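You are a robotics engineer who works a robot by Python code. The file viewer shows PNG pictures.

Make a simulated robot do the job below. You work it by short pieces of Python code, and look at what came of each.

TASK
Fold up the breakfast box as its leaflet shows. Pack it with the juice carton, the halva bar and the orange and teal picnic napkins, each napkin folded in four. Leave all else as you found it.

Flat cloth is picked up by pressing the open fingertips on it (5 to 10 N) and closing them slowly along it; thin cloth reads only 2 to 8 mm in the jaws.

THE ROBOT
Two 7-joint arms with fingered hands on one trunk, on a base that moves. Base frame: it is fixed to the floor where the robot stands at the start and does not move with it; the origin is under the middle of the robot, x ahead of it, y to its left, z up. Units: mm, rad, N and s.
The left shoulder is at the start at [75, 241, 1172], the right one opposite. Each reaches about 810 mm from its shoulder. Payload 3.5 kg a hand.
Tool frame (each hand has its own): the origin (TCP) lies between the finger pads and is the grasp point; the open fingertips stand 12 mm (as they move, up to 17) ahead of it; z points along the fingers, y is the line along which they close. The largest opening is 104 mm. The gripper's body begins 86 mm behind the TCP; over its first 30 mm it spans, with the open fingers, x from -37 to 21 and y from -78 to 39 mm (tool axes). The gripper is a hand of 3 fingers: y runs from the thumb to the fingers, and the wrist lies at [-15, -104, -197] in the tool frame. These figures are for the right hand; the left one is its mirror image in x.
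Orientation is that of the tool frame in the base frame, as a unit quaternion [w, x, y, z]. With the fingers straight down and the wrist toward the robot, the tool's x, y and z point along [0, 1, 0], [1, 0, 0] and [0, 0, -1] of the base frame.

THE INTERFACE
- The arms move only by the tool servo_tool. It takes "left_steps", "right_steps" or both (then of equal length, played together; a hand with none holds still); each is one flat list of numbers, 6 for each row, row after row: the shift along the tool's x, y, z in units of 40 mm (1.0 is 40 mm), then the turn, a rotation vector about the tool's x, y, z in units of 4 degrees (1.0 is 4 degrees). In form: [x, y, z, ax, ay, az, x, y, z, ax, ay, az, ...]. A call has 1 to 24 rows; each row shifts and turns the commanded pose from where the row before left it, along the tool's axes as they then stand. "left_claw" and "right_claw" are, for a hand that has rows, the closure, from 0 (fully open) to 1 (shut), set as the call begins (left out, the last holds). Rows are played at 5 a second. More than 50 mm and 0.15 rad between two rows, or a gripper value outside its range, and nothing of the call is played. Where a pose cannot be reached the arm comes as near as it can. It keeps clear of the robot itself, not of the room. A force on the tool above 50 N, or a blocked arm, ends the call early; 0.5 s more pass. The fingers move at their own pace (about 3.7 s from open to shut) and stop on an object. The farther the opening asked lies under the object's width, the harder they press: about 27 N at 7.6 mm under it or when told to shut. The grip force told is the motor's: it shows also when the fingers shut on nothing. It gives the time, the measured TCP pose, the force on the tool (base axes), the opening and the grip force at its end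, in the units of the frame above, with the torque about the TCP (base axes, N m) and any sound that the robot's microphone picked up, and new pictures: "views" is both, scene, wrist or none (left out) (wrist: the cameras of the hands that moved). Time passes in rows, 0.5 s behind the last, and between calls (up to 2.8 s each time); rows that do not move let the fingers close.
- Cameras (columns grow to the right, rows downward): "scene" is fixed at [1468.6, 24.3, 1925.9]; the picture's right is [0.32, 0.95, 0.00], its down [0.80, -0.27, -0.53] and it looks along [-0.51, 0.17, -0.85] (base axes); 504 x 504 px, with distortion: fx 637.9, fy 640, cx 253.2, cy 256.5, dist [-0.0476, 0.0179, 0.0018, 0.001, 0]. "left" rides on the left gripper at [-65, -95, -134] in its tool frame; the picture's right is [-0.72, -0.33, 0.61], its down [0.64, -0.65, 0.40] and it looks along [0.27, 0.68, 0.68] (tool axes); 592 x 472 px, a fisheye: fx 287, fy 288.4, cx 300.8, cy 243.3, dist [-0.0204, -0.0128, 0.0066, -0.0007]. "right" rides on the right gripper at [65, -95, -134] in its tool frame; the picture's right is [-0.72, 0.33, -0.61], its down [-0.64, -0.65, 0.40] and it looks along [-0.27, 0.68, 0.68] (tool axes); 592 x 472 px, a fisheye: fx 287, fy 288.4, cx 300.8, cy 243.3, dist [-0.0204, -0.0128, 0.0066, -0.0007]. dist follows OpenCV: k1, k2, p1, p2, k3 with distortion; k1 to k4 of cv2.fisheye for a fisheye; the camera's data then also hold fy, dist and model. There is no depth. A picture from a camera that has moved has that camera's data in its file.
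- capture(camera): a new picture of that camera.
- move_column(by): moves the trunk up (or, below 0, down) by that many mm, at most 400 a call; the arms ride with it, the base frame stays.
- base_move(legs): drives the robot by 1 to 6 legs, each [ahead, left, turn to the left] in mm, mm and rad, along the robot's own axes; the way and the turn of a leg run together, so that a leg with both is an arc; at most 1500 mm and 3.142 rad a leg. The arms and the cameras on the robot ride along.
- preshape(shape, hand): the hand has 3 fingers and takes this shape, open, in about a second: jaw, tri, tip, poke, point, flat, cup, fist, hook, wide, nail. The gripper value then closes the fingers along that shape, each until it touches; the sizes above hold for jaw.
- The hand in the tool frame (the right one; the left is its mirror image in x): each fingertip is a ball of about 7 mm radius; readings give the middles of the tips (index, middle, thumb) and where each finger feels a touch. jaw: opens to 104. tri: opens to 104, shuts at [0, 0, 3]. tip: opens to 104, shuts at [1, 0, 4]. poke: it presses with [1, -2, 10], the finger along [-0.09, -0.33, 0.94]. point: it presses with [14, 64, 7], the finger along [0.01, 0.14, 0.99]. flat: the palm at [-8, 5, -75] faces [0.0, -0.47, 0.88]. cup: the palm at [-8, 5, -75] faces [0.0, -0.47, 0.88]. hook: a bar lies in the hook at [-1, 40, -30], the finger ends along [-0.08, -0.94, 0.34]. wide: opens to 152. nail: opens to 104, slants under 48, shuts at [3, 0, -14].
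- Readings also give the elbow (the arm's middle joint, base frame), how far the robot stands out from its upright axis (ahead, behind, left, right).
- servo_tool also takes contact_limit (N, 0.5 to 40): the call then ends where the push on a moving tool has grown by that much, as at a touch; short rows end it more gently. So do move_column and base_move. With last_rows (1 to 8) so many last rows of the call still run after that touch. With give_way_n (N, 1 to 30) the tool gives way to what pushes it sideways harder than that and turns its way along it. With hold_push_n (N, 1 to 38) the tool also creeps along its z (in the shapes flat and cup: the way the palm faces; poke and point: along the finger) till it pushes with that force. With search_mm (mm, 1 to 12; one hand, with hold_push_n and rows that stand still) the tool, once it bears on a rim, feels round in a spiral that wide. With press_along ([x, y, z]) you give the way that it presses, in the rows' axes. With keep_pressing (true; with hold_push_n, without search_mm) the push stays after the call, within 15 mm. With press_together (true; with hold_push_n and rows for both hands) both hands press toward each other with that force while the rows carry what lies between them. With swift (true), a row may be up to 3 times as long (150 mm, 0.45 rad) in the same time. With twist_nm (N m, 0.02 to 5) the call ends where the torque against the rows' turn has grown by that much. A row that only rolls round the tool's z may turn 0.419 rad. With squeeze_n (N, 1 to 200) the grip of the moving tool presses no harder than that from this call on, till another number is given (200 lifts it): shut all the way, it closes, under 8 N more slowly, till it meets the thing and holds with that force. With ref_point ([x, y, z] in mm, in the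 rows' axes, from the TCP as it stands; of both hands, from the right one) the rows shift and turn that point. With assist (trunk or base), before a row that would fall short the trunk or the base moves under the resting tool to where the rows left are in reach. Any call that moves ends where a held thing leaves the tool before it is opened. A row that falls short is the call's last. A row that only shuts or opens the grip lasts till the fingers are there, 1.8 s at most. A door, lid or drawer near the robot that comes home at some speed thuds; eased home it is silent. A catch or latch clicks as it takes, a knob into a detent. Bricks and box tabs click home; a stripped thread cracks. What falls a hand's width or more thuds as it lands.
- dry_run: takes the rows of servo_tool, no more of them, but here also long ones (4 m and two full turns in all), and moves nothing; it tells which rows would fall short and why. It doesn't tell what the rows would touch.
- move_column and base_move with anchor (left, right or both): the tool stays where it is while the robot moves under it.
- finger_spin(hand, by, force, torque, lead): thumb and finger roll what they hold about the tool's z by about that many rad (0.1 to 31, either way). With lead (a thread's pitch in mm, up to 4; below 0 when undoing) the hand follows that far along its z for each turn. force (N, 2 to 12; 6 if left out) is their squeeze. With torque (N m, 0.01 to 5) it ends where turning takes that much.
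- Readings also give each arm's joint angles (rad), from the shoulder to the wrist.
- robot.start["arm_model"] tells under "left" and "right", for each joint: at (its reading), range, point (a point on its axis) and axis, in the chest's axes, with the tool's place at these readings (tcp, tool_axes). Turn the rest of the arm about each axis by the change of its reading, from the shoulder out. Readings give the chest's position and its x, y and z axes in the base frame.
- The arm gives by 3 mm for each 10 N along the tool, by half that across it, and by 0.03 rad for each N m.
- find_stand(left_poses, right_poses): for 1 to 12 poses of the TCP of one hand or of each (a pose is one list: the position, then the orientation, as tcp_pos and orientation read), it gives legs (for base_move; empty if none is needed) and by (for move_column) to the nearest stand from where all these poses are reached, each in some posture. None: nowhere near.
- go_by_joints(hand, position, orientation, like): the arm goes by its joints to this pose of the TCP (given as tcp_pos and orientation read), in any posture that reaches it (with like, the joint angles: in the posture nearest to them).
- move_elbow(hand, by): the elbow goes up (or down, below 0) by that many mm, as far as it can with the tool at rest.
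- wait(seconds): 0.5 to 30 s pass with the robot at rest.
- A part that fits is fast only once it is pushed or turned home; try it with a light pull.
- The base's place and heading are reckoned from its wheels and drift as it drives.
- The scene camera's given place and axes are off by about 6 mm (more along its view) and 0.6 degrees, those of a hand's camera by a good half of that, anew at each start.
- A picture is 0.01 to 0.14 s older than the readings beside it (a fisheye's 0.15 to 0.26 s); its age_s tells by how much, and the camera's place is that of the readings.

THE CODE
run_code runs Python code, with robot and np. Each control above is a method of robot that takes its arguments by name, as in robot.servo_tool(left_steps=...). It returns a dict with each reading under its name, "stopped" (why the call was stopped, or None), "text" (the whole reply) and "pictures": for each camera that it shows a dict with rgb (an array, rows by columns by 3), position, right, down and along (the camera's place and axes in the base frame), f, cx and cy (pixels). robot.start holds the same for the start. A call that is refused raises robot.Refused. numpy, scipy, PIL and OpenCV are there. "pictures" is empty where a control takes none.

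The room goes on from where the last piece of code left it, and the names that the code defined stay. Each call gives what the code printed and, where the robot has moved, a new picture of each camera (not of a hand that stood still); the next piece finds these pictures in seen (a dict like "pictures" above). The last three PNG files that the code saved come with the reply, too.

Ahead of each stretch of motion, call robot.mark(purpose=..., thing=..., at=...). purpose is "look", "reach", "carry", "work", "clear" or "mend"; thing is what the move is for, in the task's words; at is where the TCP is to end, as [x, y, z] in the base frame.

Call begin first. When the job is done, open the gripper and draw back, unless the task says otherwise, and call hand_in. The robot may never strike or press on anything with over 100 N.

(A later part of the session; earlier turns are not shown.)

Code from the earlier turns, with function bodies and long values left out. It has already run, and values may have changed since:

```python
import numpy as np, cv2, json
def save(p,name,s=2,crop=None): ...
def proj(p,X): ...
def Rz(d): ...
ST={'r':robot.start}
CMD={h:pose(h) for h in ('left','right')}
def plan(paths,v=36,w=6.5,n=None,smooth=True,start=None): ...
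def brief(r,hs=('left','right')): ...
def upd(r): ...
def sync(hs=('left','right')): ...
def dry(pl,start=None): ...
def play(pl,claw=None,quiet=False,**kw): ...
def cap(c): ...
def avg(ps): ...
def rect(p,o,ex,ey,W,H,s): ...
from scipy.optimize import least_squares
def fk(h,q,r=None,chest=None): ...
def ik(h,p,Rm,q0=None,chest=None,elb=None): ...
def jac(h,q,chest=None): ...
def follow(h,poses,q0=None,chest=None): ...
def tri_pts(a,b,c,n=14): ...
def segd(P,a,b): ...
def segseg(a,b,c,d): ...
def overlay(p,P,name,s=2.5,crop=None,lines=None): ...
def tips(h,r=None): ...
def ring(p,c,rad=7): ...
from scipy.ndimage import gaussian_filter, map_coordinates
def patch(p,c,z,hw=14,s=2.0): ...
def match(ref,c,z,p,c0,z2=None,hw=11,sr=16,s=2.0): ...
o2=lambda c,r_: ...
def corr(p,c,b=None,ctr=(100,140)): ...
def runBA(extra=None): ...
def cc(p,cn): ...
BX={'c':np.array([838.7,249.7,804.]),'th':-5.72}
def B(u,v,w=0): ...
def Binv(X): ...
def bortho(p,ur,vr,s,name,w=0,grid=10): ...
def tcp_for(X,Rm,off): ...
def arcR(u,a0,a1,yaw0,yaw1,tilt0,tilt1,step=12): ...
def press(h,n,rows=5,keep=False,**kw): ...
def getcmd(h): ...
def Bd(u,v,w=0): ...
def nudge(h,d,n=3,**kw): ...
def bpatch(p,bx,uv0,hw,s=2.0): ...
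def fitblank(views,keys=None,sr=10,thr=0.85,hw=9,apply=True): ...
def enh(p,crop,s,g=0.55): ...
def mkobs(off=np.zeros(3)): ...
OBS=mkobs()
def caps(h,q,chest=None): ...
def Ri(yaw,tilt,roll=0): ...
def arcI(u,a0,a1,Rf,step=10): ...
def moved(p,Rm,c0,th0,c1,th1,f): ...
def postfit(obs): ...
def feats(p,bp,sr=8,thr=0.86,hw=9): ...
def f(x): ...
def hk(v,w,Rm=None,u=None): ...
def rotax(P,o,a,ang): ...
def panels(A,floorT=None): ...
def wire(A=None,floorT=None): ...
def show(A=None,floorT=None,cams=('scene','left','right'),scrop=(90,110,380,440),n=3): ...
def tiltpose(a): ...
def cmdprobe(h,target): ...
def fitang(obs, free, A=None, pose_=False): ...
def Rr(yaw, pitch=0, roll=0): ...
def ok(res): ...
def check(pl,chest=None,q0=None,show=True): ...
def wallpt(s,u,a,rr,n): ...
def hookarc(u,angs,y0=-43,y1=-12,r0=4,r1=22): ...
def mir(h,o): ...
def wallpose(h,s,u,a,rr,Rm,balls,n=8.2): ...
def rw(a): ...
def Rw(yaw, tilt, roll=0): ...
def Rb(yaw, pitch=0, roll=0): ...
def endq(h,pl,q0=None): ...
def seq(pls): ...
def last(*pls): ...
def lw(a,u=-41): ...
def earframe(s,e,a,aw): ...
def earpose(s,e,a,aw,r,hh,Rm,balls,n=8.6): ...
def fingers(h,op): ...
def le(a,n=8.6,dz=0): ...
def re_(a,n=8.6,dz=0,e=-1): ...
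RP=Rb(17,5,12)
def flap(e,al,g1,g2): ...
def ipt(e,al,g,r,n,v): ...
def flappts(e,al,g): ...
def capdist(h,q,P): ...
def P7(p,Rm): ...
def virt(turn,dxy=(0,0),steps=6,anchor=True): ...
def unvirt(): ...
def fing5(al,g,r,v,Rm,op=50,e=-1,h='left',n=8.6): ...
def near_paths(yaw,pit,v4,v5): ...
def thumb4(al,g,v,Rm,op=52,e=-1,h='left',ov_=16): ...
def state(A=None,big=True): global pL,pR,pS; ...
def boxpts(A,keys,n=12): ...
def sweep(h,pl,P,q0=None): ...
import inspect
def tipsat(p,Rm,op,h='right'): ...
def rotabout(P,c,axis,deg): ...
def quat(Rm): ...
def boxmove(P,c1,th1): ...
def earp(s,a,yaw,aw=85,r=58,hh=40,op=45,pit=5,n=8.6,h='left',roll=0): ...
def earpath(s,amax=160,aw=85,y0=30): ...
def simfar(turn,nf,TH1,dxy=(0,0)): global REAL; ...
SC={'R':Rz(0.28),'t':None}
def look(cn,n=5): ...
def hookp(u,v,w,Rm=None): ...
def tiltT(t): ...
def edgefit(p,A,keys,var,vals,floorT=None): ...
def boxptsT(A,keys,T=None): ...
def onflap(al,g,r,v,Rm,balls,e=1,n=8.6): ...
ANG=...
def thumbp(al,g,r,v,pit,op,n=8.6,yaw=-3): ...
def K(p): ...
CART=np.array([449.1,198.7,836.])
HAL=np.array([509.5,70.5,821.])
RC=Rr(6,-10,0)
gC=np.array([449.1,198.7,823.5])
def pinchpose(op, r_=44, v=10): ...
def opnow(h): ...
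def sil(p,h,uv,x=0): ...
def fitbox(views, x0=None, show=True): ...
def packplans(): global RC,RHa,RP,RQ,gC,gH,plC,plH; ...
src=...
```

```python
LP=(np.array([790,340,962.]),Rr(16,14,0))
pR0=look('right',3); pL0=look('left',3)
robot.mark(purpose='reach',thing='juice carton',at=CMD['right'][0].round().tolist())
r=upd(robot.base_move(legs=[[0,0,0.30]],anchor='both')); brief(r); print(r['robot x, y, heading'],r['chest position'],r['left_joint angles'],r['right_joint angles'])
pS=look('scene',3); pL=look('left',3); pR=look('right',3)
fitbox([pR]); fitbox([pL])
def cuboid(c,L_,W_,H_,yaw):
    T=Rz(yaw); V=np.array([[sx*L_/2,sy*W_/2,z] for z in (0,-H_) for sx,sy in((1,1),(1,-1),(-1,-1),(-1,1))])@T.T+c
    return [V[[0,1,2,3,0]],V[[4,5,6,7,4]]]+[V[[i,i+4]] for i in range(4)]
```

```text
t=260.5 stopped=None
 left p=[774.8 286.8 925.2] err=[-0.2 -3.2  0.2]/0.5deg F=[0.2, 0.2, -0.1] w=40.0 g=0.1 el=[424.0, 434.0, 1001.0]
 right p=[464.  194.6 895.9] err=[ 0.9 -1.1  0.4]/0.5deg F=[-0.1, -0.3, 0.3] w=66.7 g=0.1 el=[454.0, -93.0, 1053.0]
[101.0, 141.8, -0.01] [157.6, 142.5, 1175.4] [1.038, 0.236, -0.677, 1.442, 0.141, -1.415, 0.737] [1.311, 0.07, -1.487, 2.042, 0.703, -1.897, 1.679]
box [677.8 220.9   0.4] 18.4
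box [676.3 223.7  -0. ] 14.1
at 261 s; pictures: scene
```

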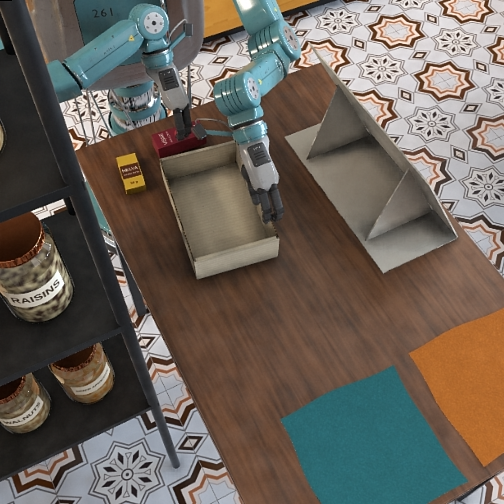

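```python
def orthog(p,x0,x1,y0,y1,z=800,s=1.0,col=False):
    X,Y=np.meshgrid(np.arange(x0,x1,1/s),np.arange(y0,y1,1/s),indexing='ij')
    Pw=np.c_[X.ravel(),Y.ravel(),np.full(X.size,z)]; uv=proj(p,Pw)
    a=p['rgb'].astype(np.float32); H,W_=a.shape[:2]
    ok=((uv[:,0]>0)&(uv[:,0]<W_-1)&(uv[:,1]>0)&(uv[:,1]<H-1)&((Pw-p['position'])@np.array(p['along'])>0)).reshape(X.shape)
    im=np.stack([map_coordinates(a[...,k],[uv[:,1],uv[:,0]],order=1).reshape(X.shape) for k in range(3)],-1)*ok[...,None]
    return im if col else im.mean(2)
def regpts(pairs,pts,hw=22,sr=10,z=800,thr=.75):
    A=[];Bq=[]
    for pa,pb in pairs:
        for q in pts:
            zz=q[2] if len(q)>2 else z
            a=orthog(pa,q[0]-hw,q[0]+hw,q[1]-hw,q[1]+hw,zz,2); b=orthog(pb,q[0]-hw-sr,q[0]+hw+sr,q[1]-hw-sr,q[1]+hw+sr,zz,2)
            if a.min()<3 or b.min()<3: continue
            hp=lambda g:(gaussian_filter(g,2)-gaussian_filter(g,14)).astype(np.float32)
            m=cv2.matchTemplate(hp(b),hp(a),cv2.TM_CCOEFF_NORMED); i,j=np.unravel_index(m.argmax(),m.shape)
            if m[i,j]>thr and 0<min(i,j) and max(i,j)<m.shape[0]-1: A.append(q[:2]); Bq.append([q[0]+i/2-sr,q[1]+j/2-sr])
    A=np.array(A,float);Bq=np.array(Bq); c=A.mean(0)
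    s=least_squares(lambda x:((A-c)@Rz(x[2])[:2,:2].T+c+x[:2]-Bq).ravel(),[0,0,0.],loss='cauchy',f_scale=.7)
    print('reg n',len(A),s.x.round(2),'about',c.round(),'res',np.median(np.abs(s.fun)).round(2)); print(np.c_[A,Bq-A].tolist())
    T=Rz(s.x[2]); t=np.r_[c+s.x[:2],0]-T@np.r_[c,0]; return T,t,s.x[2]
pts=[(466,259,836),(420,254,836),(449,203,836),(537,311,866),(816,313,866),(816,139,866),(806,309,803),(806,142,803),(560,440,802),(460,49,821),(537,311,800)]
T_,t_,dth=regpts([(pR0,pR),(pL0,pL)],pts,hw=16)
def applyT(T,t,dth):
    global CART,HAL
    BX['c']=T@BX['c']+t; BX['th']+=dth; CART=T@CART+t; HAL=T@HAL+t
    SC['t']=T@SC['t']+t; SC['R']=T@SC['R']
    for k in OBS: OBS[k]=OBS[k]@T.T+t
applyT(T_,t_,dth); print(BX,CART,HAL)
overlay(pR,None,'r.png',4,(130,40,450,420),wire(ANG)+cuboid(CART,46,116,36,6+dth)+cuboid(HAL,99,43,21,1.1+dth))
```

```text
reg n 15 [ 0.47 -2.8  -0.32] about [661. 242.] res 0.29
[[466.0, 259.0, 0.5, -1.5], [420.0, 254.0, 0.5, -1.5], [449.0, 203.0, 0.0, -1.5], [537.0, 311.0, 1.0, -2.0], [816.0, 313.0, 1.5, -3.5], [816.0, 139.0, 0.5, -3.0], [806.0, 309.0, -0.5, -3.5], [806.0, 142.0, 1.5, -4.0], [560.0, 440.0, 0.5, -2.0], [460.0, 49.0, -0.5, -2.0], [537.0, 311.0, 1.0, -2.0], [816.0, 313.0, 1.0, -6.5], [816.0, 139.0, -0.5, -5.0], [806.0, 309.0, 0.0, -6.0], [806.0, 142.0, 4.0, -8.0]]
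{'c': array([677.07, 221.91, 802.8 ]), 'th': np.float64(0.38033184000950854)} [449.33 197.08 836.  ] [509.01  68.55 821.  ]
at 261 s; pictures: r.png
```

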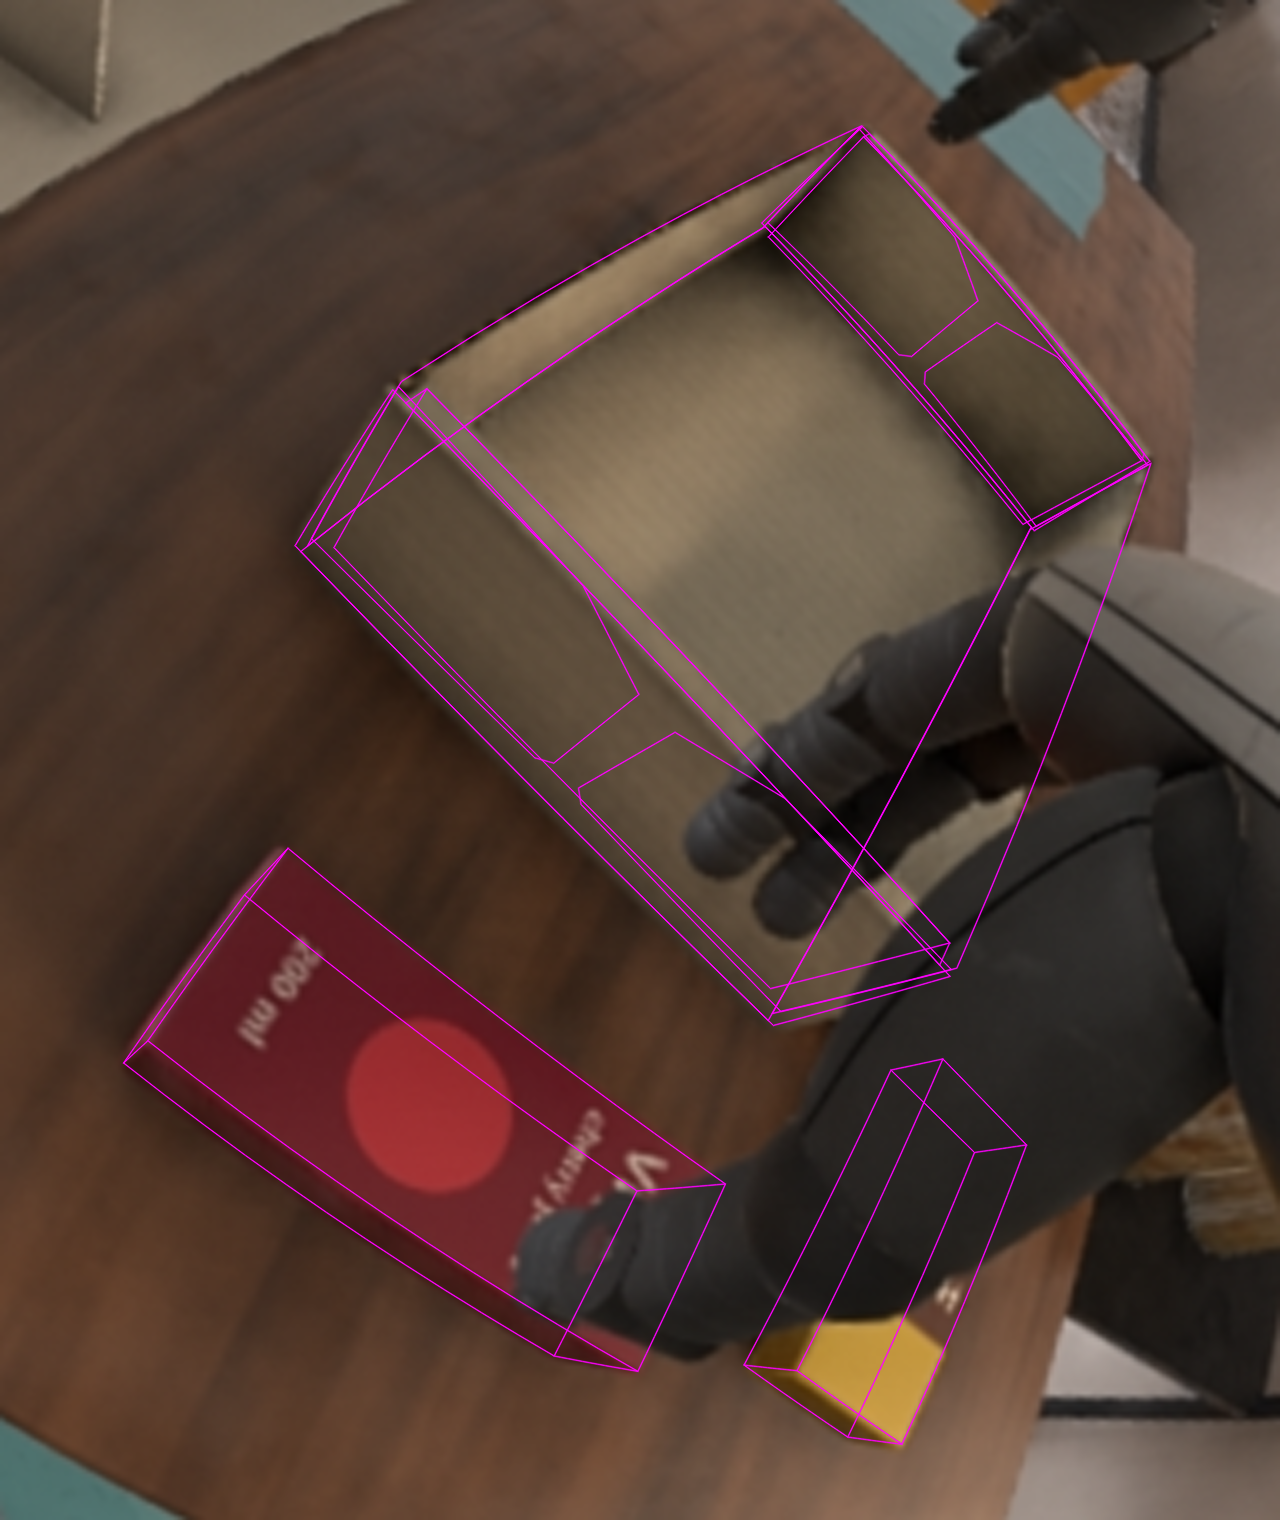

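```python
RC=Rr(5.7,-10,0); gC=np.array([CART[0]+.5,CART[1]+1,824.0])
p1=plan({'right':[(gC+[2,0,36],RC),(gC,RC)],'left':[LP]},v=18,w=5); seq([p1])
if seq.good:
    robot.mark(purpose='reach',thing='juice carton',at=gC.round().tolist())
    r=play(p1,claw={'right':1-60/104})
    if not r['stopped']:
        r=play({'right':[CMD['right']]*4},claw={'right':1.0},squeeze_n=12); print(r['right_fingertips'])
```

```text
left n 5 err 0.0 {'stand': (22, 'fore', 4), 'shelf': (243, 'cam', 0), 'table': (147, 'up', 0)} el [ 427.79  451.76 1013.92] q [1.08, 0.29, -0.63, 1.46, 0.09, -1.46, 0.79] margin 0.55
right n 5 err 0.0 {'stand': (239, 'cam', 0), 'shelf': (173, 'up', 0), 'table': (140, 'wr', 4)} el [ 437.66  -97.76 1019.9 ] q [1.2, 0.09, -1.62, 1.97, 0.58, -1.75, 1.69] margin 0.13
 arms apart (89, 'up', 'cam', 0)
t=261.9 stopped=None
 left p=[790.  336.8 962.8] err=[ 0.  -3.2  0.8]/0.3deg F=[0.2, -0.5, -0.9] w=40.0 g=0.0 el=[429.0, 449.0, 1014.0]
 right p=[450.2 196.2 824.1] err=[ 0.37 -1.88  0.1 ]/0.4deg F=[0.0, -0.5, 0.5] w=60.5 g=0.1 el=[444.0, -98.0, 1030.0]
  * left joints allow a turn about the tool's z of: [1.745, -1.222]
  * right joints allow a turn about the tool's z of: [1.571, -4.189]
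t=263.7 stopped=None
 left p=[790.  336.4 962.5] err=[ 0.  -3.6  0.5]/0.5deg F=[0.2, -0.4, -1.0] w=40.0 g=0.1 el=[429.0, 449.0, 1014.0]
 right p=[450.3 196.4 824.4] err=[ 0.47 -1.68  0.4 ]/0.5deg F=[-0.2, -0.6, 0.6] w=43.7 g=12.3 el=[444.0, -97.0, 1030.0]
  * left_mean force: [0.16, -0.44, -0.93]
  * right_mean force: [-0.14, -0.6, 0.73]
  * right_touch: [[5.7, 24.5, 4.8], [-10.9, 24.5, 3.4], [0.0, -24.9, 2.7]]
  * right joints allow a turn about the tool's z of: [1.571, -4.189]
[[5.8, 27.9, 3.7], [-10.8, 29.1, 3.5], [0.2, -30.8, 2.9]]
at 264 s; pictures: scene, right, left
```

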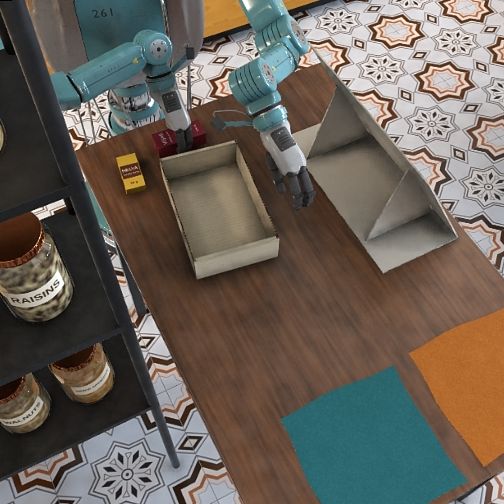

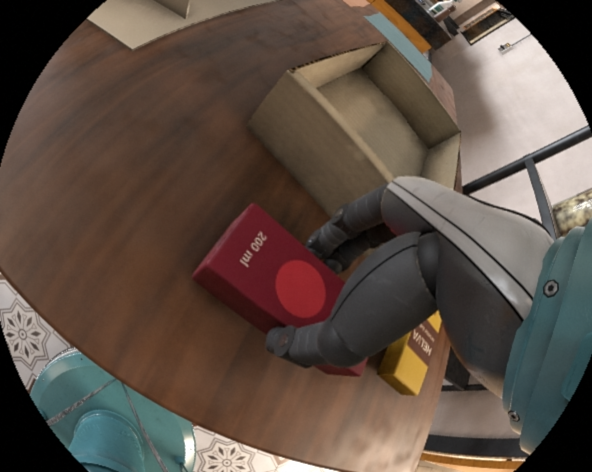

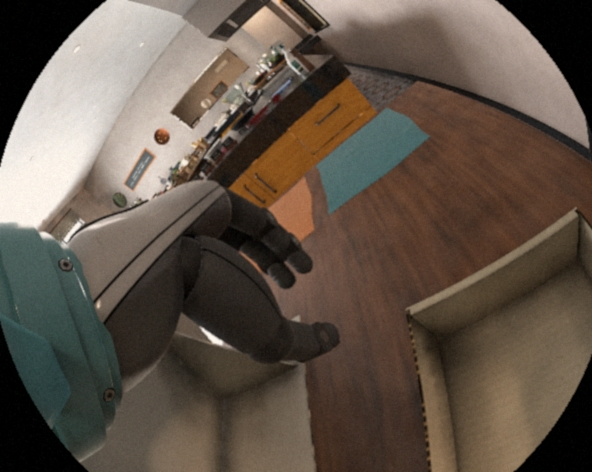

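```python
getcmd('right'); getcmd('left'); gC=CMD['right'][0].copy(); print(gC,CMD['left'][0])
RP=Rb(0,-10,0); plC=B(-79.5,0,0); plC[2]=gC[2]+2.8+0.3
p2=plan({'right':[(gC+[2,0,40],RC),(gC+[32,6,84],Rr(4,-10,0)),(plC+[-20,-3,84],RP),(plC+[0,0,50],RP),(plC,RP)]},v=24,w=4); seq([p2])
for p,Rm in p2['right']: b=Binv(p); print(b.round(0),'bottom',round(b[2]-24.5),'u range',round(b[0]-24),round(b[0]+24))
if seq.good:
    robot.mark(purpose='carry',thing='juice carton',at=plC.round().tolist())
    r=play(p2); print(r.get('heard'))
```

```text
[450.53 196.46 824.28] [789.83 336.45 962.33]
right n 14 err 0.0 {'stand': (168, 'cam', 10), 'shelf': (155, 'up', 8), 'table': (144, 'wr', 13)} el [ 454.06  -63.26 1056.68] q [1.33, -0.03, -1.52, 1.38, 0.7, -1.47, 1.42] margin 0.16
 arms apart (24, 'fore', 'cam', 9)
[-227.  -24.   31.] bottom 6 u range -251 -203
[-226.  -24.   49.] bottom 25 u range -250 -202
[-222.  -24.   72.] bottom 47 u range -246 -198
[-212.  -21.   92.] bottom 68 u range -236 -188
[-194.  -18.  106.] bottom 81 u range -218 -170
[-171.  -14.  107.] bottom 82 u range -195 -147
[-148.  -10.  108.] bottom 83 u range -172 -124
[-125.   -7.  108.] bottom 84 u range -149 -101
[-103.   -3.  109.] bottom 84 u range -127 -79
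[-86.  -1.  95.] bottom 71 u range -110 -62
[-79.   0.  73.] bottom 49 u range -103 -55
[-79.   0.  50.] bottom 26 u range -103 -55
[-79.   0.  33.] bottom 8 u range -103 -55
[-79.   0.  25.] bottom 0 u range -103 -55
t=266.9 stopped=None
 left p=[790.  336.5 962.5] err=[0.17 0.05 0.17]/0.5deg F=[0.4, -0.4, 0.1] w=40.0 g=0.0 el=[428.0, 449.0, 1014.0]
 right p=[598.  220.8 827.6] err=[ 0.43 -0.58  0.22]/0.6deg F=[-0.3, -0.5, -1.0] w=43.7 g=12.2 el=[459.0, -62.0, 1072.0]
  * right_touch: [[6.3, 24.0, 5.2], [-10.8, 24.1, 4.1], [0.1, -25.1, 1.6]]
  * right joints allow a turn about the tool's z of: [0.873, -1.92]
None
at 267 s; pictures: scene, right
```

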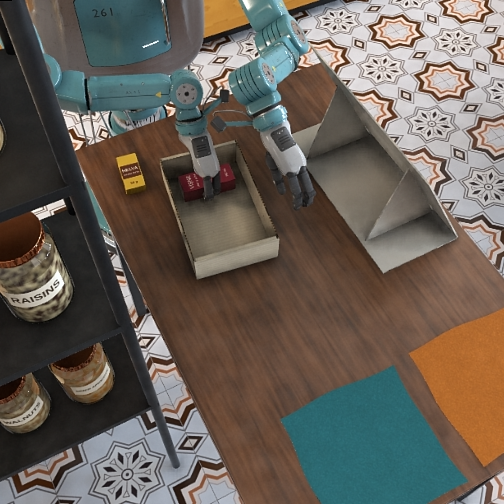

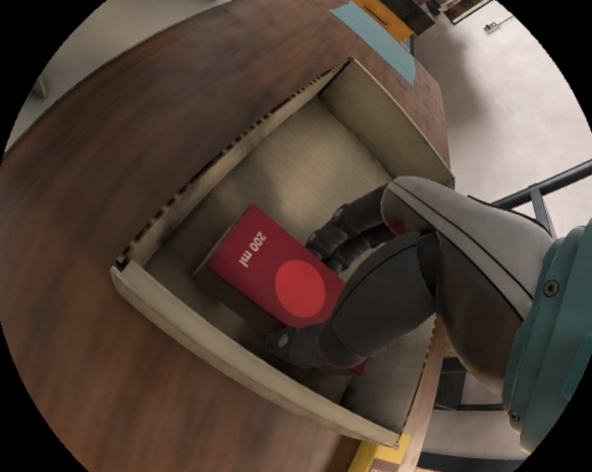

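```python
pd=(plC+[0.5,0,-1.2],RP)
RHa=Rr(0.8,0,0); gH=np.array([HAL[0],HAL[1]+1,814.5])
pa={'right':[pd]*3}
p3=plan({'right':[(plC+[3,0,56],RP),(gH+[45,75,88],Rr(1,-5,0)),(gH+[0,0,52],RHa)]},v=28,w=4,start=last(pa))
pl={'right':pa['right']+p3['right']}; seq([pl])
for p,Rm in p3['right']: print(tipsat(p,Rm,53))
if seq.good:
    robot.mark(purpose='clear',thing='juice carton',at=(plC+[3,0,56]).round().tolist())
    r=play({'right':pl['right'][:6]},claw={'right':1-53/104},quiet=True) if False else None
    r=play(pl,claw={'right':1-53/104})
    robot.mark(purpose='reach',thing='halva bar',at=gH.round().tolist())
    r=upd(robot.preshape(shape='wide',hand='right')); brief(r); print(r['right_fingertips'])
    pR=look('right',3); pS=look('scene',2)
    overlay(pR,None,'r.png',3,(100,40,500,440),wire(ANG)+cuboid(B(-79.5,0,36),46,116,36,BX['th'])+cuboid(HAL,99,43,21,0.8))
    overlay(pS,None,'s.png',6,(100,120,300,300),wire(ANG)+cuboid(B(-79.5,0,36),46,116,36,BX['th']))
```

```text
right n 14 err 0.0 {'stand': (168, 'cam', 5), 'shelf': (152, 'fore', 6), 'table': (142, 'wr', 0)} el [ 435.25 -224.67 1081.02] q [1.4, 0.52, -1.69, 2.28, 0.54, -1.67, 1.74] margin 0.23
 arms apart (23, 'fore', 'cam', 5)
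[array([-45.3,   6. ,  24.1]), array([-45.3, -11. ,  24.1]), array([-112.6,   -0. ,   37. ])]
[array([-44.1,   6. ,  45.4]), array([-44.1, -11. ,  45.4]), array([-111.4,   -0. ,   58.3])]
[array([-43.9,   5.8,  72. ]), array([-43.9, -11.2,  72. ]), array([-111.1,   -0.3,   84.9])]
[array([-56.2, -14.5,  83.2]), array([-56.1, -31.5,  83.2]), array([-123.7,  -20.7,   94.5])]
[array([-69.7, -36.7,  88.6]), array([-69.6, -53.7,  88.6]), array([-137.5,  -43.2,   98.2])]
[array([-83.4, -59.2,  91.9]), array([-83.3, -76.2,  91.9]), array([-151.4,  -65.9,   99.8])]
[array([-97.1, -81.8,  92.2]), array([-97. , -98.8,  92.2]), array([-165.3,  -88.6,   98.3])]
[array([-110.4, -103.8,   86.2]), array([-110.2, -120.7,   86.2]), array([-178.7, -110.4,   90.5])]
[array([-122.6, -124.2,   75.3]), array([-122.5, -141.2,   75.3]), array([-191. , -130.8,   77.9])]
[array([-131.2, -138.5,   65. ]), array([-131.1, -155.5,   65. ]), array([-199.7, -145.1,   66.5])]
[array([-135.1, -145. ,   59.7]), array([-135. , -162. ,   59.7]), array([-203.6, -151.5,   60.7])]
t=270.1 stopped=None
 left p=[789.9 336.4 962.6] err=[ 0.07 -0.05  0.27]/0.4deg F=[0.3, 0.2, 0.7] w=40.0 g=0.0 el=[428.0, 449.0, 1014.0]
 right p=[508.1  69.9 867.4] err=[-0.91  0.35  0.9 ]/0.3deg F=[-0.3, -0.1, 0.3] w=53.0 g=0.0 el=[436.0, -223.0, 1080.0]
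  * right joints allow a turn about the tool's z of: [1.222, -1.396]
t=271.0 stopped=None
 left p=[790.  336.4 962.5] err=[ 0.17 -0.05  0.17]/0.4deg F=[0.4, 0.3, 0.4] w=40.0 g=0.0 el=[428.0, 449.0, 1014.0]
 right p=[508.3  70.1 867.5] err=[-0.71  0.55  1.  ]/0.4deg F=[0.0, -0.2, 0.5] w=148.5 g=0.1 el=[436.0, -223.0, 1080.0]
[[5.8, 81.2, -13.4], [-10.8, 79.4, -10.9], [-1.4, -81.8, -12.9]]
at 271 s; pictures: scene, right, r.png, s.png
```

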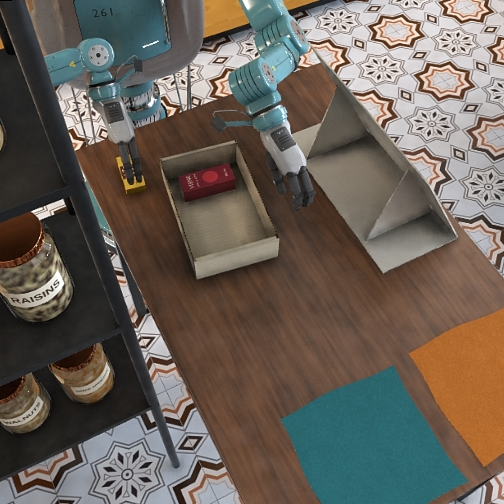

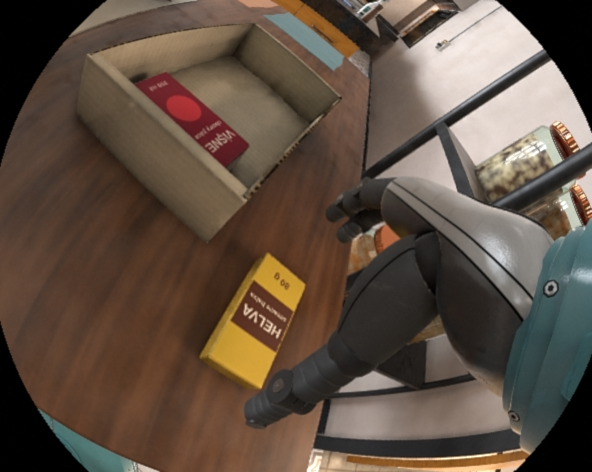

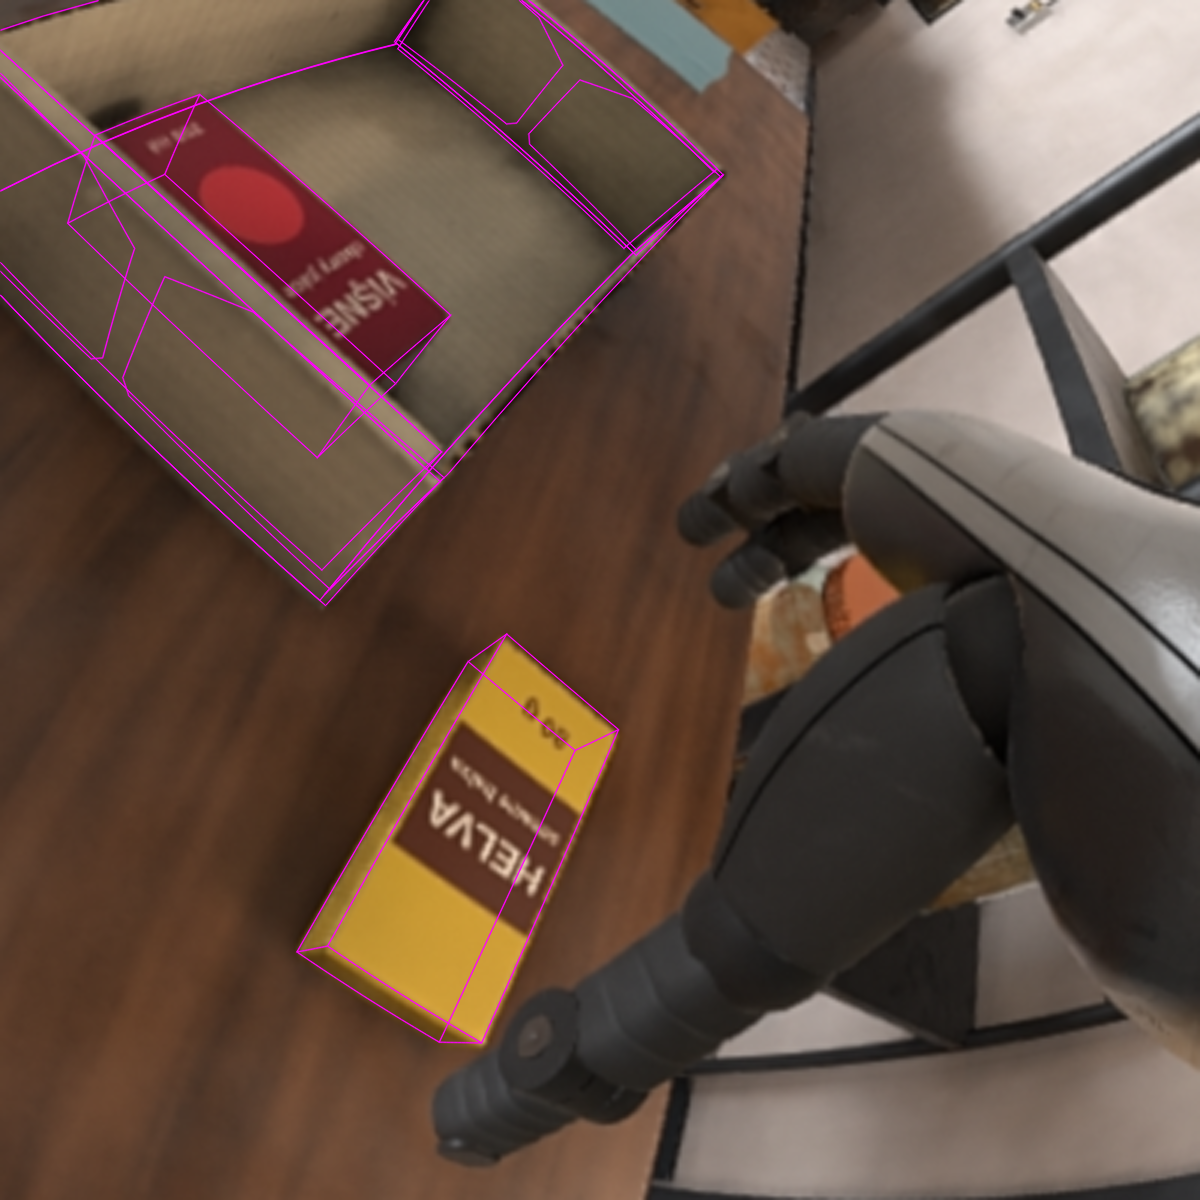

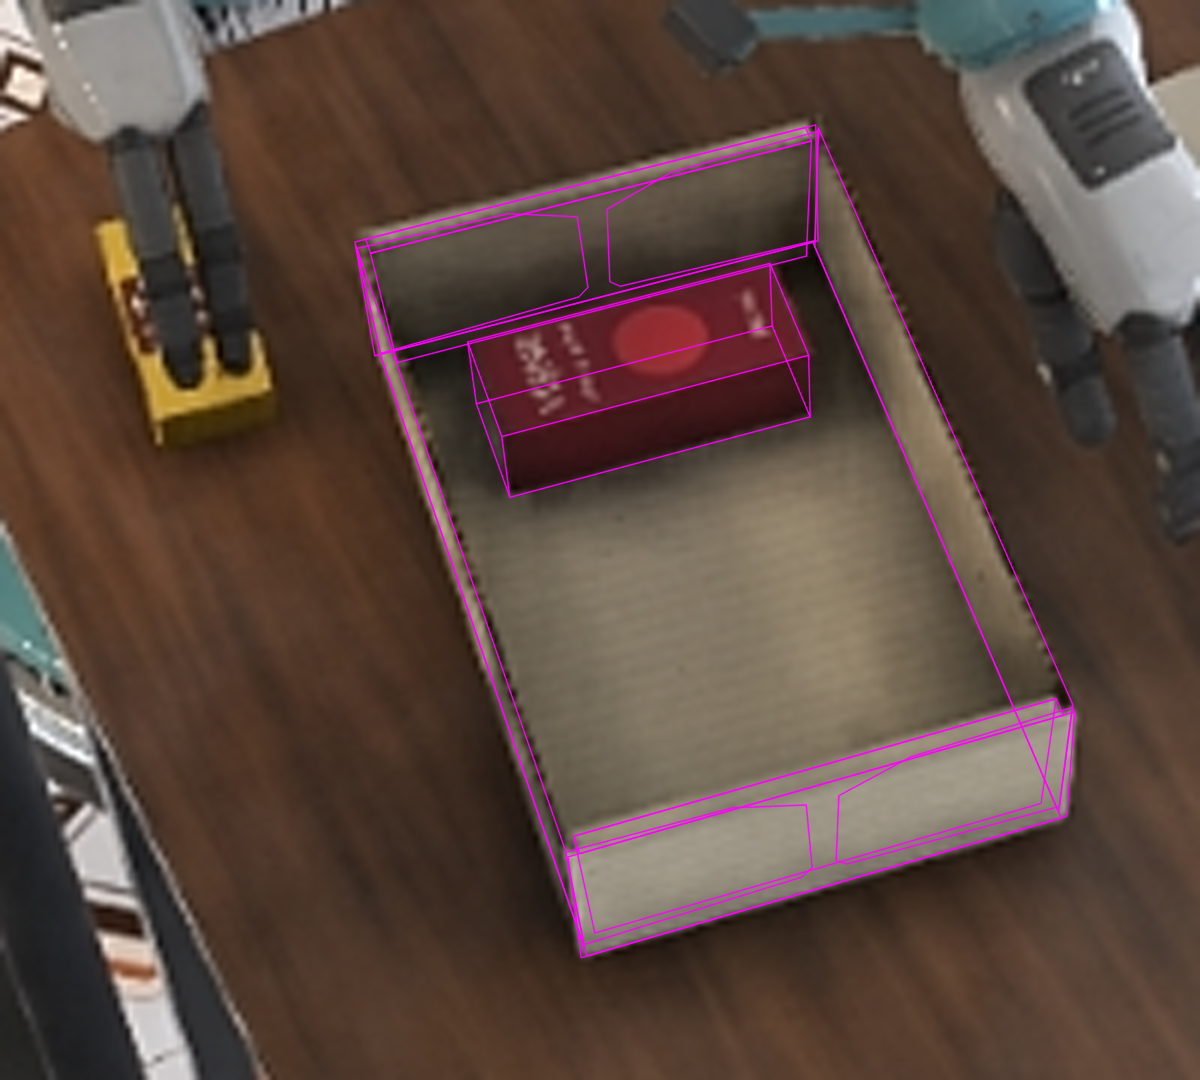

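```python
import inspect
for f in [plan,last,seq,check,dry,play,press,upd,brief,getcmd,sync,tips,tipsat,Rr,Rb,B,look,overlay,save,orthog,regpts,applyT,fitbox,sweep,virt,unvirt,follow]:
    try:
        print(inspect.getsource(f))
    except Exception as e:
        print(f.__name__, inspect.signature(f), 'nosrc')
print(CMD)
```

```text
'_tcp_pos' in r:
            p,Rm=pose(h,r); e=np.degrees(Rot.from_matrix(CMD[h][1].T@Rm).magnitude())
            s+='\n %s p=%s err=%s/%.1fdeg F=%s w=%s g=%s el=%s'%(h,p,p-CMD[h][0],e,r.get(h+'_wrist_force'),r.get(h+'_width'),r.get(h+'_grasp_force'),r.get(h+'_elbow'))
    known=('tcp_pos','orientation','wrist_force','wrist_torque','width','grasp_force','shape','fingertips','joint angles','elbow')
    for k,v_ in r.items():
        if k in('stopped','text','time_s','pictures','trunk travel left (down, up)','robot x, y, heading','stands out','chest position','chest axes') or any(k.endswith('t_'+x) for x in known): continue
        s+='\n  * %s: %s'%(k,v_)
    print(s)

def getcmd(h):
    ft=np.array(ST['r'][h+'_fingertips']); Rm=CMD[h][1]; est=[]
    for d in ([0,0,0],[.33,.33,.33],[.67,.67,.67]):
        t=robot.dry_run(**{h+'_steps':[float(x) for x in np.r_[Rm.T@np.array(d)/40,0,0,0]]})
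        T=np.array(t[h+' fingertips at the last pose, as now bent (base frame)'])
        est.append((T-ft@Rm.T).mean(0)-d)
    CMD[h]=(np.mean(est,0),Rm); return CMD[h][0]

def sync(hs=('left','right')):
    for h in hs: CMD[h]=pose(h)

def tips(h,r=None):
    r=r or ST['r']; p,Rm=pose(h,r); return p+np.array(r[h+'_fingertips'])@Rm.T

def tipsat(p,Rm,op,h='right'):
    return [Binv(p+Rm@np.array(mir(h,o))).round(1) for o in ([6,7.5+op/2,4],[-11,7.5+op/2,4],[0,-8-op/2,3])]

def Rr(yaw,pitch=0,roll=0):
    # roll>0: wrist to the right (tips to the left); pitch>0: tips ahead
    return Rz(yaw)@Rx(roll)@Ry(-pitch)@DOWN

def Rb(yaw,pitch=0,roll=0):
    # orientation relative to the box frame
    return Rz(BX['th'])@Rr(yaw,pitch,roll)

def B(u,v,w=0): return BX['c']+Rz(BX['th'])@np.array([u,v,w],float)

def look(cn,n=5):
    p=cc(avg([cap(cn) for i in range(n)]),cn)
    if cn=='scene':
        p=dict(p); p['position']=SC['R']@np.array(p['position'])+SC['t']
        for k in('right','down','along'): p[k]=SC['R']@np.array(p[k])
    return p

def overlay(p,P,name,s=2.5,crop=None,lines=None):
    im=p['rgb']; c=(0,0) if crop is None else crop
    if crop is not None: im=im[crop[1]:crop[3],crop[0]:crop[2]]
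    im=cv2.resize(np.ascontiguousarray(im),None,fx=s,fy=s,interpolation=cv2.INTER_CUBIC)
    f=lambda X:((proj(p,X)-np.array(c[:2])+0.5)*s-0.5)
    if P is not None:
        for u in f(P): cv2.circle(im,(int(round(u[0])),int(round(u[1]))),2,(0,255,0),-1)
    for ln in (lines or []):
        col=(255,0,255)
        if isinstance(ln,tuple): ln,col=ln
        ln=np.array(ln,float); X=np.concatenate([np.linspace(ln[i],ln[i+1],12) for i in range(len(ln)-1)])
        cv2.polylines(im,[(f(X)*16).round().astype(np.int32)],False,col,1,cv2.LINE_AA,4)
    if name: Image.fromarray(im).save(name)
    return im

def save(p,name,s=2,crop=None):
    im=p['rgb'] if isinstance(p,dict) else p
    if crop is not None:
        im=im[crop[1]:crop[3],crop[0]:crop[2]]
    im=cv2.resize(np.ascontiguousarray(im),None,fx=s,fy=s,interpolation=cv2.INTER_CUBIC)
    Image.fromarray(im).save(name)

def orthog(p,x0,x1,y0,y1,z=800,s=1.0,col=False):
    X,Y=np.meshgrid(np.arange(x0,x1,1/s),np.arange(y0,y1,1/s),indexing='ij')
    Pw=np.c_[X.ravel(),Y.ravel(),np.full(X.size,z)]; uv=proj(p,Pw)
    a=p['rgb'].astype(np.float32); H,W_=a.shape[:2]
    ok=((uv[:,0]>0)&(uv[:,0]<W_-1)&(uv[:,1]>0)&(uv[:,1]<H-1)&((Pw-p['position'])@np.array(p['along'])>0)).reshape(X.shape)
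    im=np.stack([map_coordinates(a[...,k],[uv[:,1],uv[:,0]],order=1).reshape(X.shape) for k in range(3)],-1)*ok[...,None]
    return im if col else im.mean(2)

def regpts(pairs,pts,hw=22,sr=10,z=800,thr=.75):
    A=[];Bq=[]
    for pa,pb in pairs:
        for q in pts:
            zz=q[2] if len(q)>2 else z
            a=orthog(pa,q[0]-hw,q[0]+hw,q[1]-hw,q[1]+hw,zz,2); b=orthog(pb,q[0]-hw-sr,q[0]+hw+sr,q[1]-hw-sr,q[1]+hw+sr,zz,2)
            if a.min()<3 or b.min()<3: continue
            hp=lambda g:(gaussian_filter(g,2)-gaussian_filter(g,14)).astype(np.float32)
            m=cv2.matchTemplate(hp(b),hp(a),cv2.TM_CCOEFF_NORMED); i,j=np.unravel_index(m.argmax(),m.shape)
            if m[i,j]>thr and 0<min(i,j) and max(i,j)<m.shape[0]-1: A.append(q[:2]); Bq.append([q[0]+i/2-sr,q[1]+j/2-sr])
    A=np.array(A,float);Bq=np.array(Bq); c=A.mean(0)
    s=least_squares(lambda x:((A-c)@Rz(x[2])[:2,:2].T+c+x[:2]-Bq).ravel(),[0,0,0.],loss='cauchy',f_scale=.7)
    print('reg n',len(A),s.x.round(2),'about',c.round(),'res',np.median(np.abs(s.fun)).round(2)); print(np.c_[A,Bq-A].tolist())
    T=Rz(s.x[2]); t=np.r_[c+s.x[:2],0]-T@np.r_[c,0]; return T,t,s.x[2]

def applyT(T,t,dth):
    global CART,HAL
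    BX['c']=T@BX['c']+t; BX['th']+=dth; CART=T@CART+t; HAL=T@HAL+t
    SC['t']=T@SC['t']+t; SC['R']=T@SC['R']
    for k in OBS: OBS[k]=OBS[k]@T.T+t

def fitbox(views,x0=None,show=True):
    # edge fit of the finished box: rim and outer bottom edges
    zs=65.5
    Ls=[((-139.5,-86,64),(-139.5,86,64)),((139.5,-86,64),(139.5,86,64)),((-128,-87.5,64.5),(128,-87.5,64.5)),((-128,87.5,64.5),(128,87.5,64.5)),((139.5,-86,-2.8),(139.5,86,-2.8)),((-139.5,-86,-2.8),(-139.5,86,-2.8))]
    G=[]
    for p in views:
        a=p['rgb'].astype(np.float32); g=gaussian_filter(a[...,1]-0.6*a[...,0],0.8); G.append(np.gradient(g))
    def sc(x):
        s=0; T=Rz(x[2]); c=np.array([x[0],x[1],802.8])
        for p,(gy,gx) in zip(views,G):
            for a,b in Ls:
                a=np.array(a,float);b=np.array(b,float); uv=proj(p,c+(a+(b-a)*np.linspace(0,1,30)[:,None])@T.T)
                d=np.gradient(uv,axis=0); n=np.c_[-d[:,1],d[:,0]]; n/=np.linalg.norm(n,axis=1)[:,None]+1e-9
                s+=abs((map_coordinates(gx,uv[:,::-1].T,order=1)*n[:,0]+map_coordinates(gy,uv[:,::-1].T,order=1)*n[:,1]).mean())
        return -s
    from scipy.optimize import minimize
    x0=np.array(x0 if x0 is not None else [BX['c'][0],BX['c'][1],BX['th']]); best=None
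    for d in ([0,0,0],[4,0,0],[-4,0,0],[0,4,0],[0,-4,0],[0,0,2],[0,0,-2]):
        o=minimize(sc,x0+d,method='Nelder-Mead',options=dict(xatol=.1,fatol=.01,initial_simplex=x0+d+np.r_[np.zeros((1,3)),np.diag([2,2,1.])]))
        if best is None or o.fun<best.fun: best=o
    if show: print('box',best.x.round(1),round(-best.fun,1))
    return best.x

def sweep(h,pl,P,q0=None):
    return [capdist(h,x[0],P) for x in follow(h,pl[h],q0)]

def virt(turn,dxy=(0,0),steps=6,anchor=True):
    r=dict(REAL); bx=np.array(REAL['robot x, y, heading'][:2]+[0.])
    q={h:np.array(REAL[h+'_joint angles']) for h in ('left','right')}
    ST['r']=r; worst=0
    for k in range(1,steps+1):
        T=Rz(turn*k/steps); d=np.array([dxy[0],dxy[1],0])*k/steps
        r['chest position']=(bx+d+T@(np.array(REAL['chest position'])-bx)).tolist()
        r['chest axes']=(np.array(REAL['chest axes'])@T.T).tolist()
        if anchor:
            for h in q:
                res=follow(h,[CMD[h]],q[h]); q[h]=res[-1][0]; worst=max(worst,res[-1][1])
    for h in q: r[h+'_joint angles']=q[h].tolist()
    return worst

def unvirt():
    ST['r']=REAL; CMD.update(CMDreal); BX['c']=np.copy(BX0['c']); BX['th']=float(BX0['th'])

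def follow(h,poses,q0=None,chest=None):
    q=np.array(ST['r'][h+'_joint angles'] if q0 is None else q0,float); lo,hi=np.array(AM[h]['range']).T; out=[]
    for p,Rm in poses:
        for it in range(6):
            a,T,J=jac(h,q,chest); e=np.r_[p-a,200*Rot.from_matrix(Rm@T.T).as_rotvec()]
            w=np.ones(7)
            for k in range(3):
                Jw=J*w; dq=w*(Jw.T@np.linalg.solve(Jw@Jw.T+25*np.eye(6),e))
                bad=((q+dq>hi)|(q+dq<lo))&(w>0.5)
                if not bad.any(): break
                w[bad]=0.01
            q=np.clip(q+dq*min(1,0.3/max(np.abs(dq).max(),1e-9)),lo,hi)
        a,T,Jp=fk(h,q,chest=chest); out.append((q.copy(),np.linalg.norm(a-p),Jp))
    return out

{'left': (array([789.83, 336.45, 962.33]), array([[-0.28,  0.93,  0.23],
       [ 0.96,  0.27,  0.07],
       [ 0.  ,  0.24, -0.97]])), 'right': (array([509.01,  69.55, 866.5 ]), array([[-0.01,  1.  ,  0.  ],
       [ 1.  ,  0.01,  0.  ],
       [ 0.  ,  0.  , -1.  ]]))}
at 271 s; pictures: none, as the robot has not moved
```

```python
ps=look('scene',4); pr=look('right',4); pl_=look('left',4)
save(ps,'s.png',2); save(pr,'r.png',1.8); save(pl_,'l.png',1.8)
print(ST['r']['right_fingertips'], ST['r']['right_width'], HAL, CART, BX)
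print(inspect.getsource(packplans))
```

```text
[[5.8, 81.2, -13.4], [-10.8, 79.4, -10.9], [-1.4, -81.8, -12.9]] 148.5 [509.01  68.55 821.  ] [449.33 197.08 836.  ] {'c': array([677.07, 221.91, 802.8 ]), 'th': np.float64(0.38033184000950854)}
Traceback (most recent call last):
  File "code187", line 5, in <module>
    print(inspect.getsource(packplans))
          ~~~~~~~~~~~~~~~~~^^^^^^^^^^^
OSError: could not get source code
at 271 s; pictures: s.png, r.png, l.png
```

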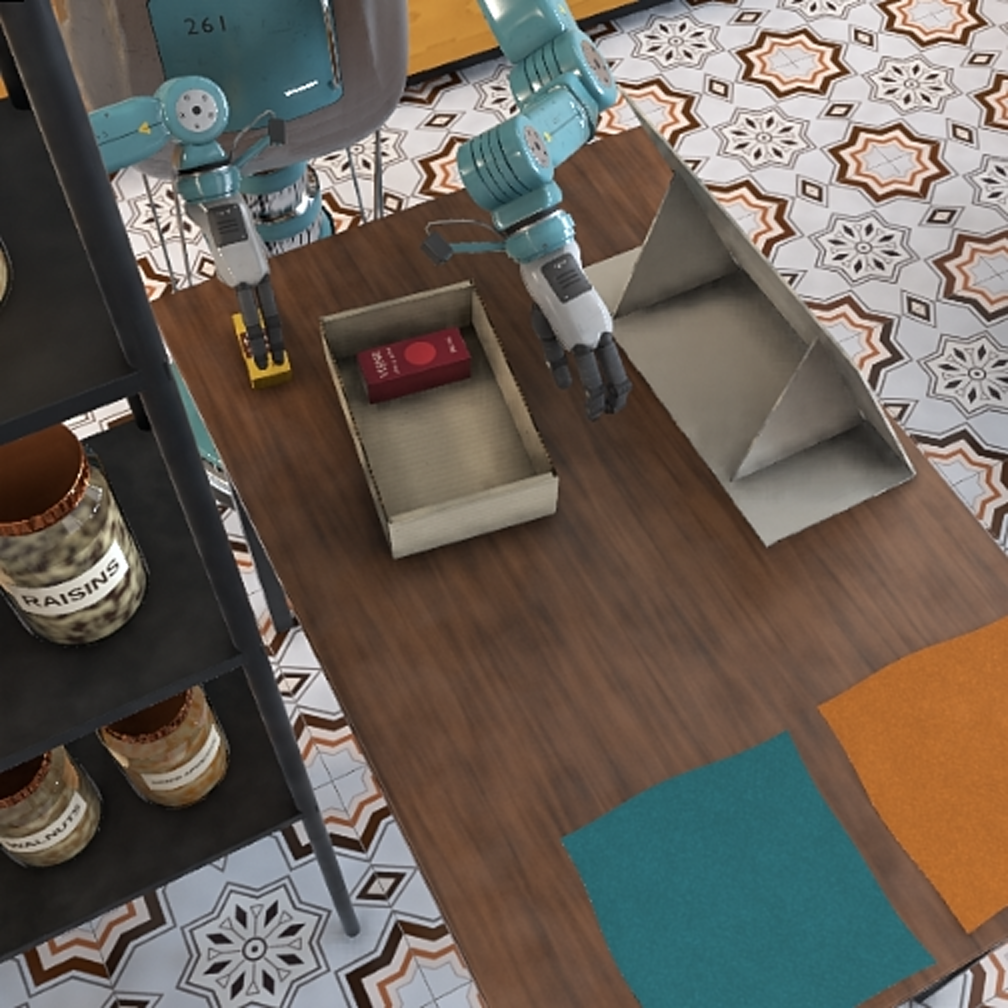

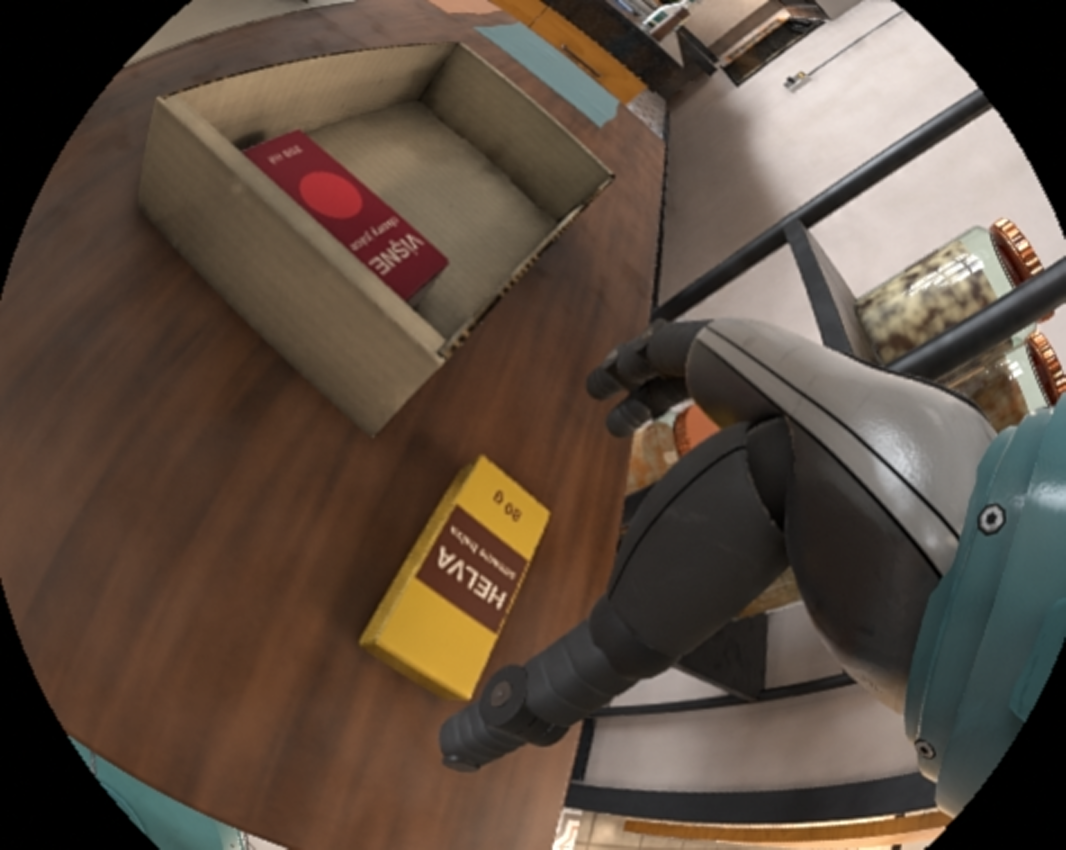

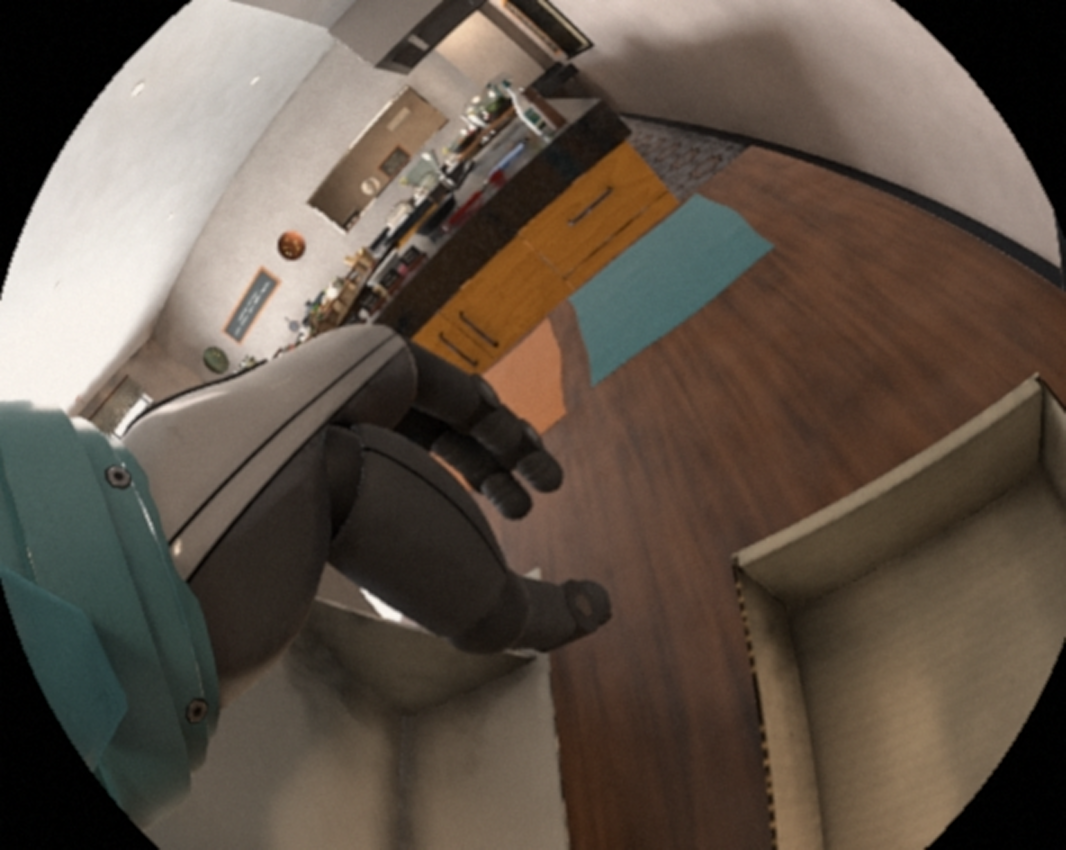

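```python
gH=np.array([509.0,69.6,814.5]); RHa=Rr(0.8,0,0)
robot.mark(purpose='reach',thing='halva bar',at=gH.tolist())
p1=plan({'right':[(gH,RHa)]},v=14)
seq([p1])
if seq.good:
    r=play(p1,claw={'right':1-118/152})
    print(r['right_fingertips'], tips('right').round(1))
```

```text
right n 5 err 0.0 {'stand': (340, 'cam', 0), 'shelf': (159, 'fing', 0), 'table': (124, 'wr', 4)} el [ 425.51 -222.68 1055.02] q [1.3, 0.51, -1.77, 2.19, 0.4, -1.58, 1.75] margin 0.25
 arms apart (212, 'cam', 'hand', 0)
t=272.5 stopped=None
 left p=[790.  336.5 962.6] err=[0.17 0.05 0.27]/0.5deg F=[0.2, 0.4, 0.7] w=40.0 g=0.1 el=[429.0, 449.0, 1014.0]
 right p=[508.7  69.3 815.2] err=[-0.3 -0.3  0.7]/0.4deg F=[0.0, -0.4, 0.3] w=122.5 g=9.7 el=[427.0, -221.0, 1056.0]
  * right joints allow a turn about the tool's z of: [1.396, -1.396]
[[5.9, 64.7, -0.3], [-10.9, 66.7, 0.4], [0.0, -68.6, -2.9]] [[573.3  75.9 815.5]
 [575.5  59.2 814.9]
 [440.1  68.5 818.1]]
at 273 s; pictures: scene, right
```

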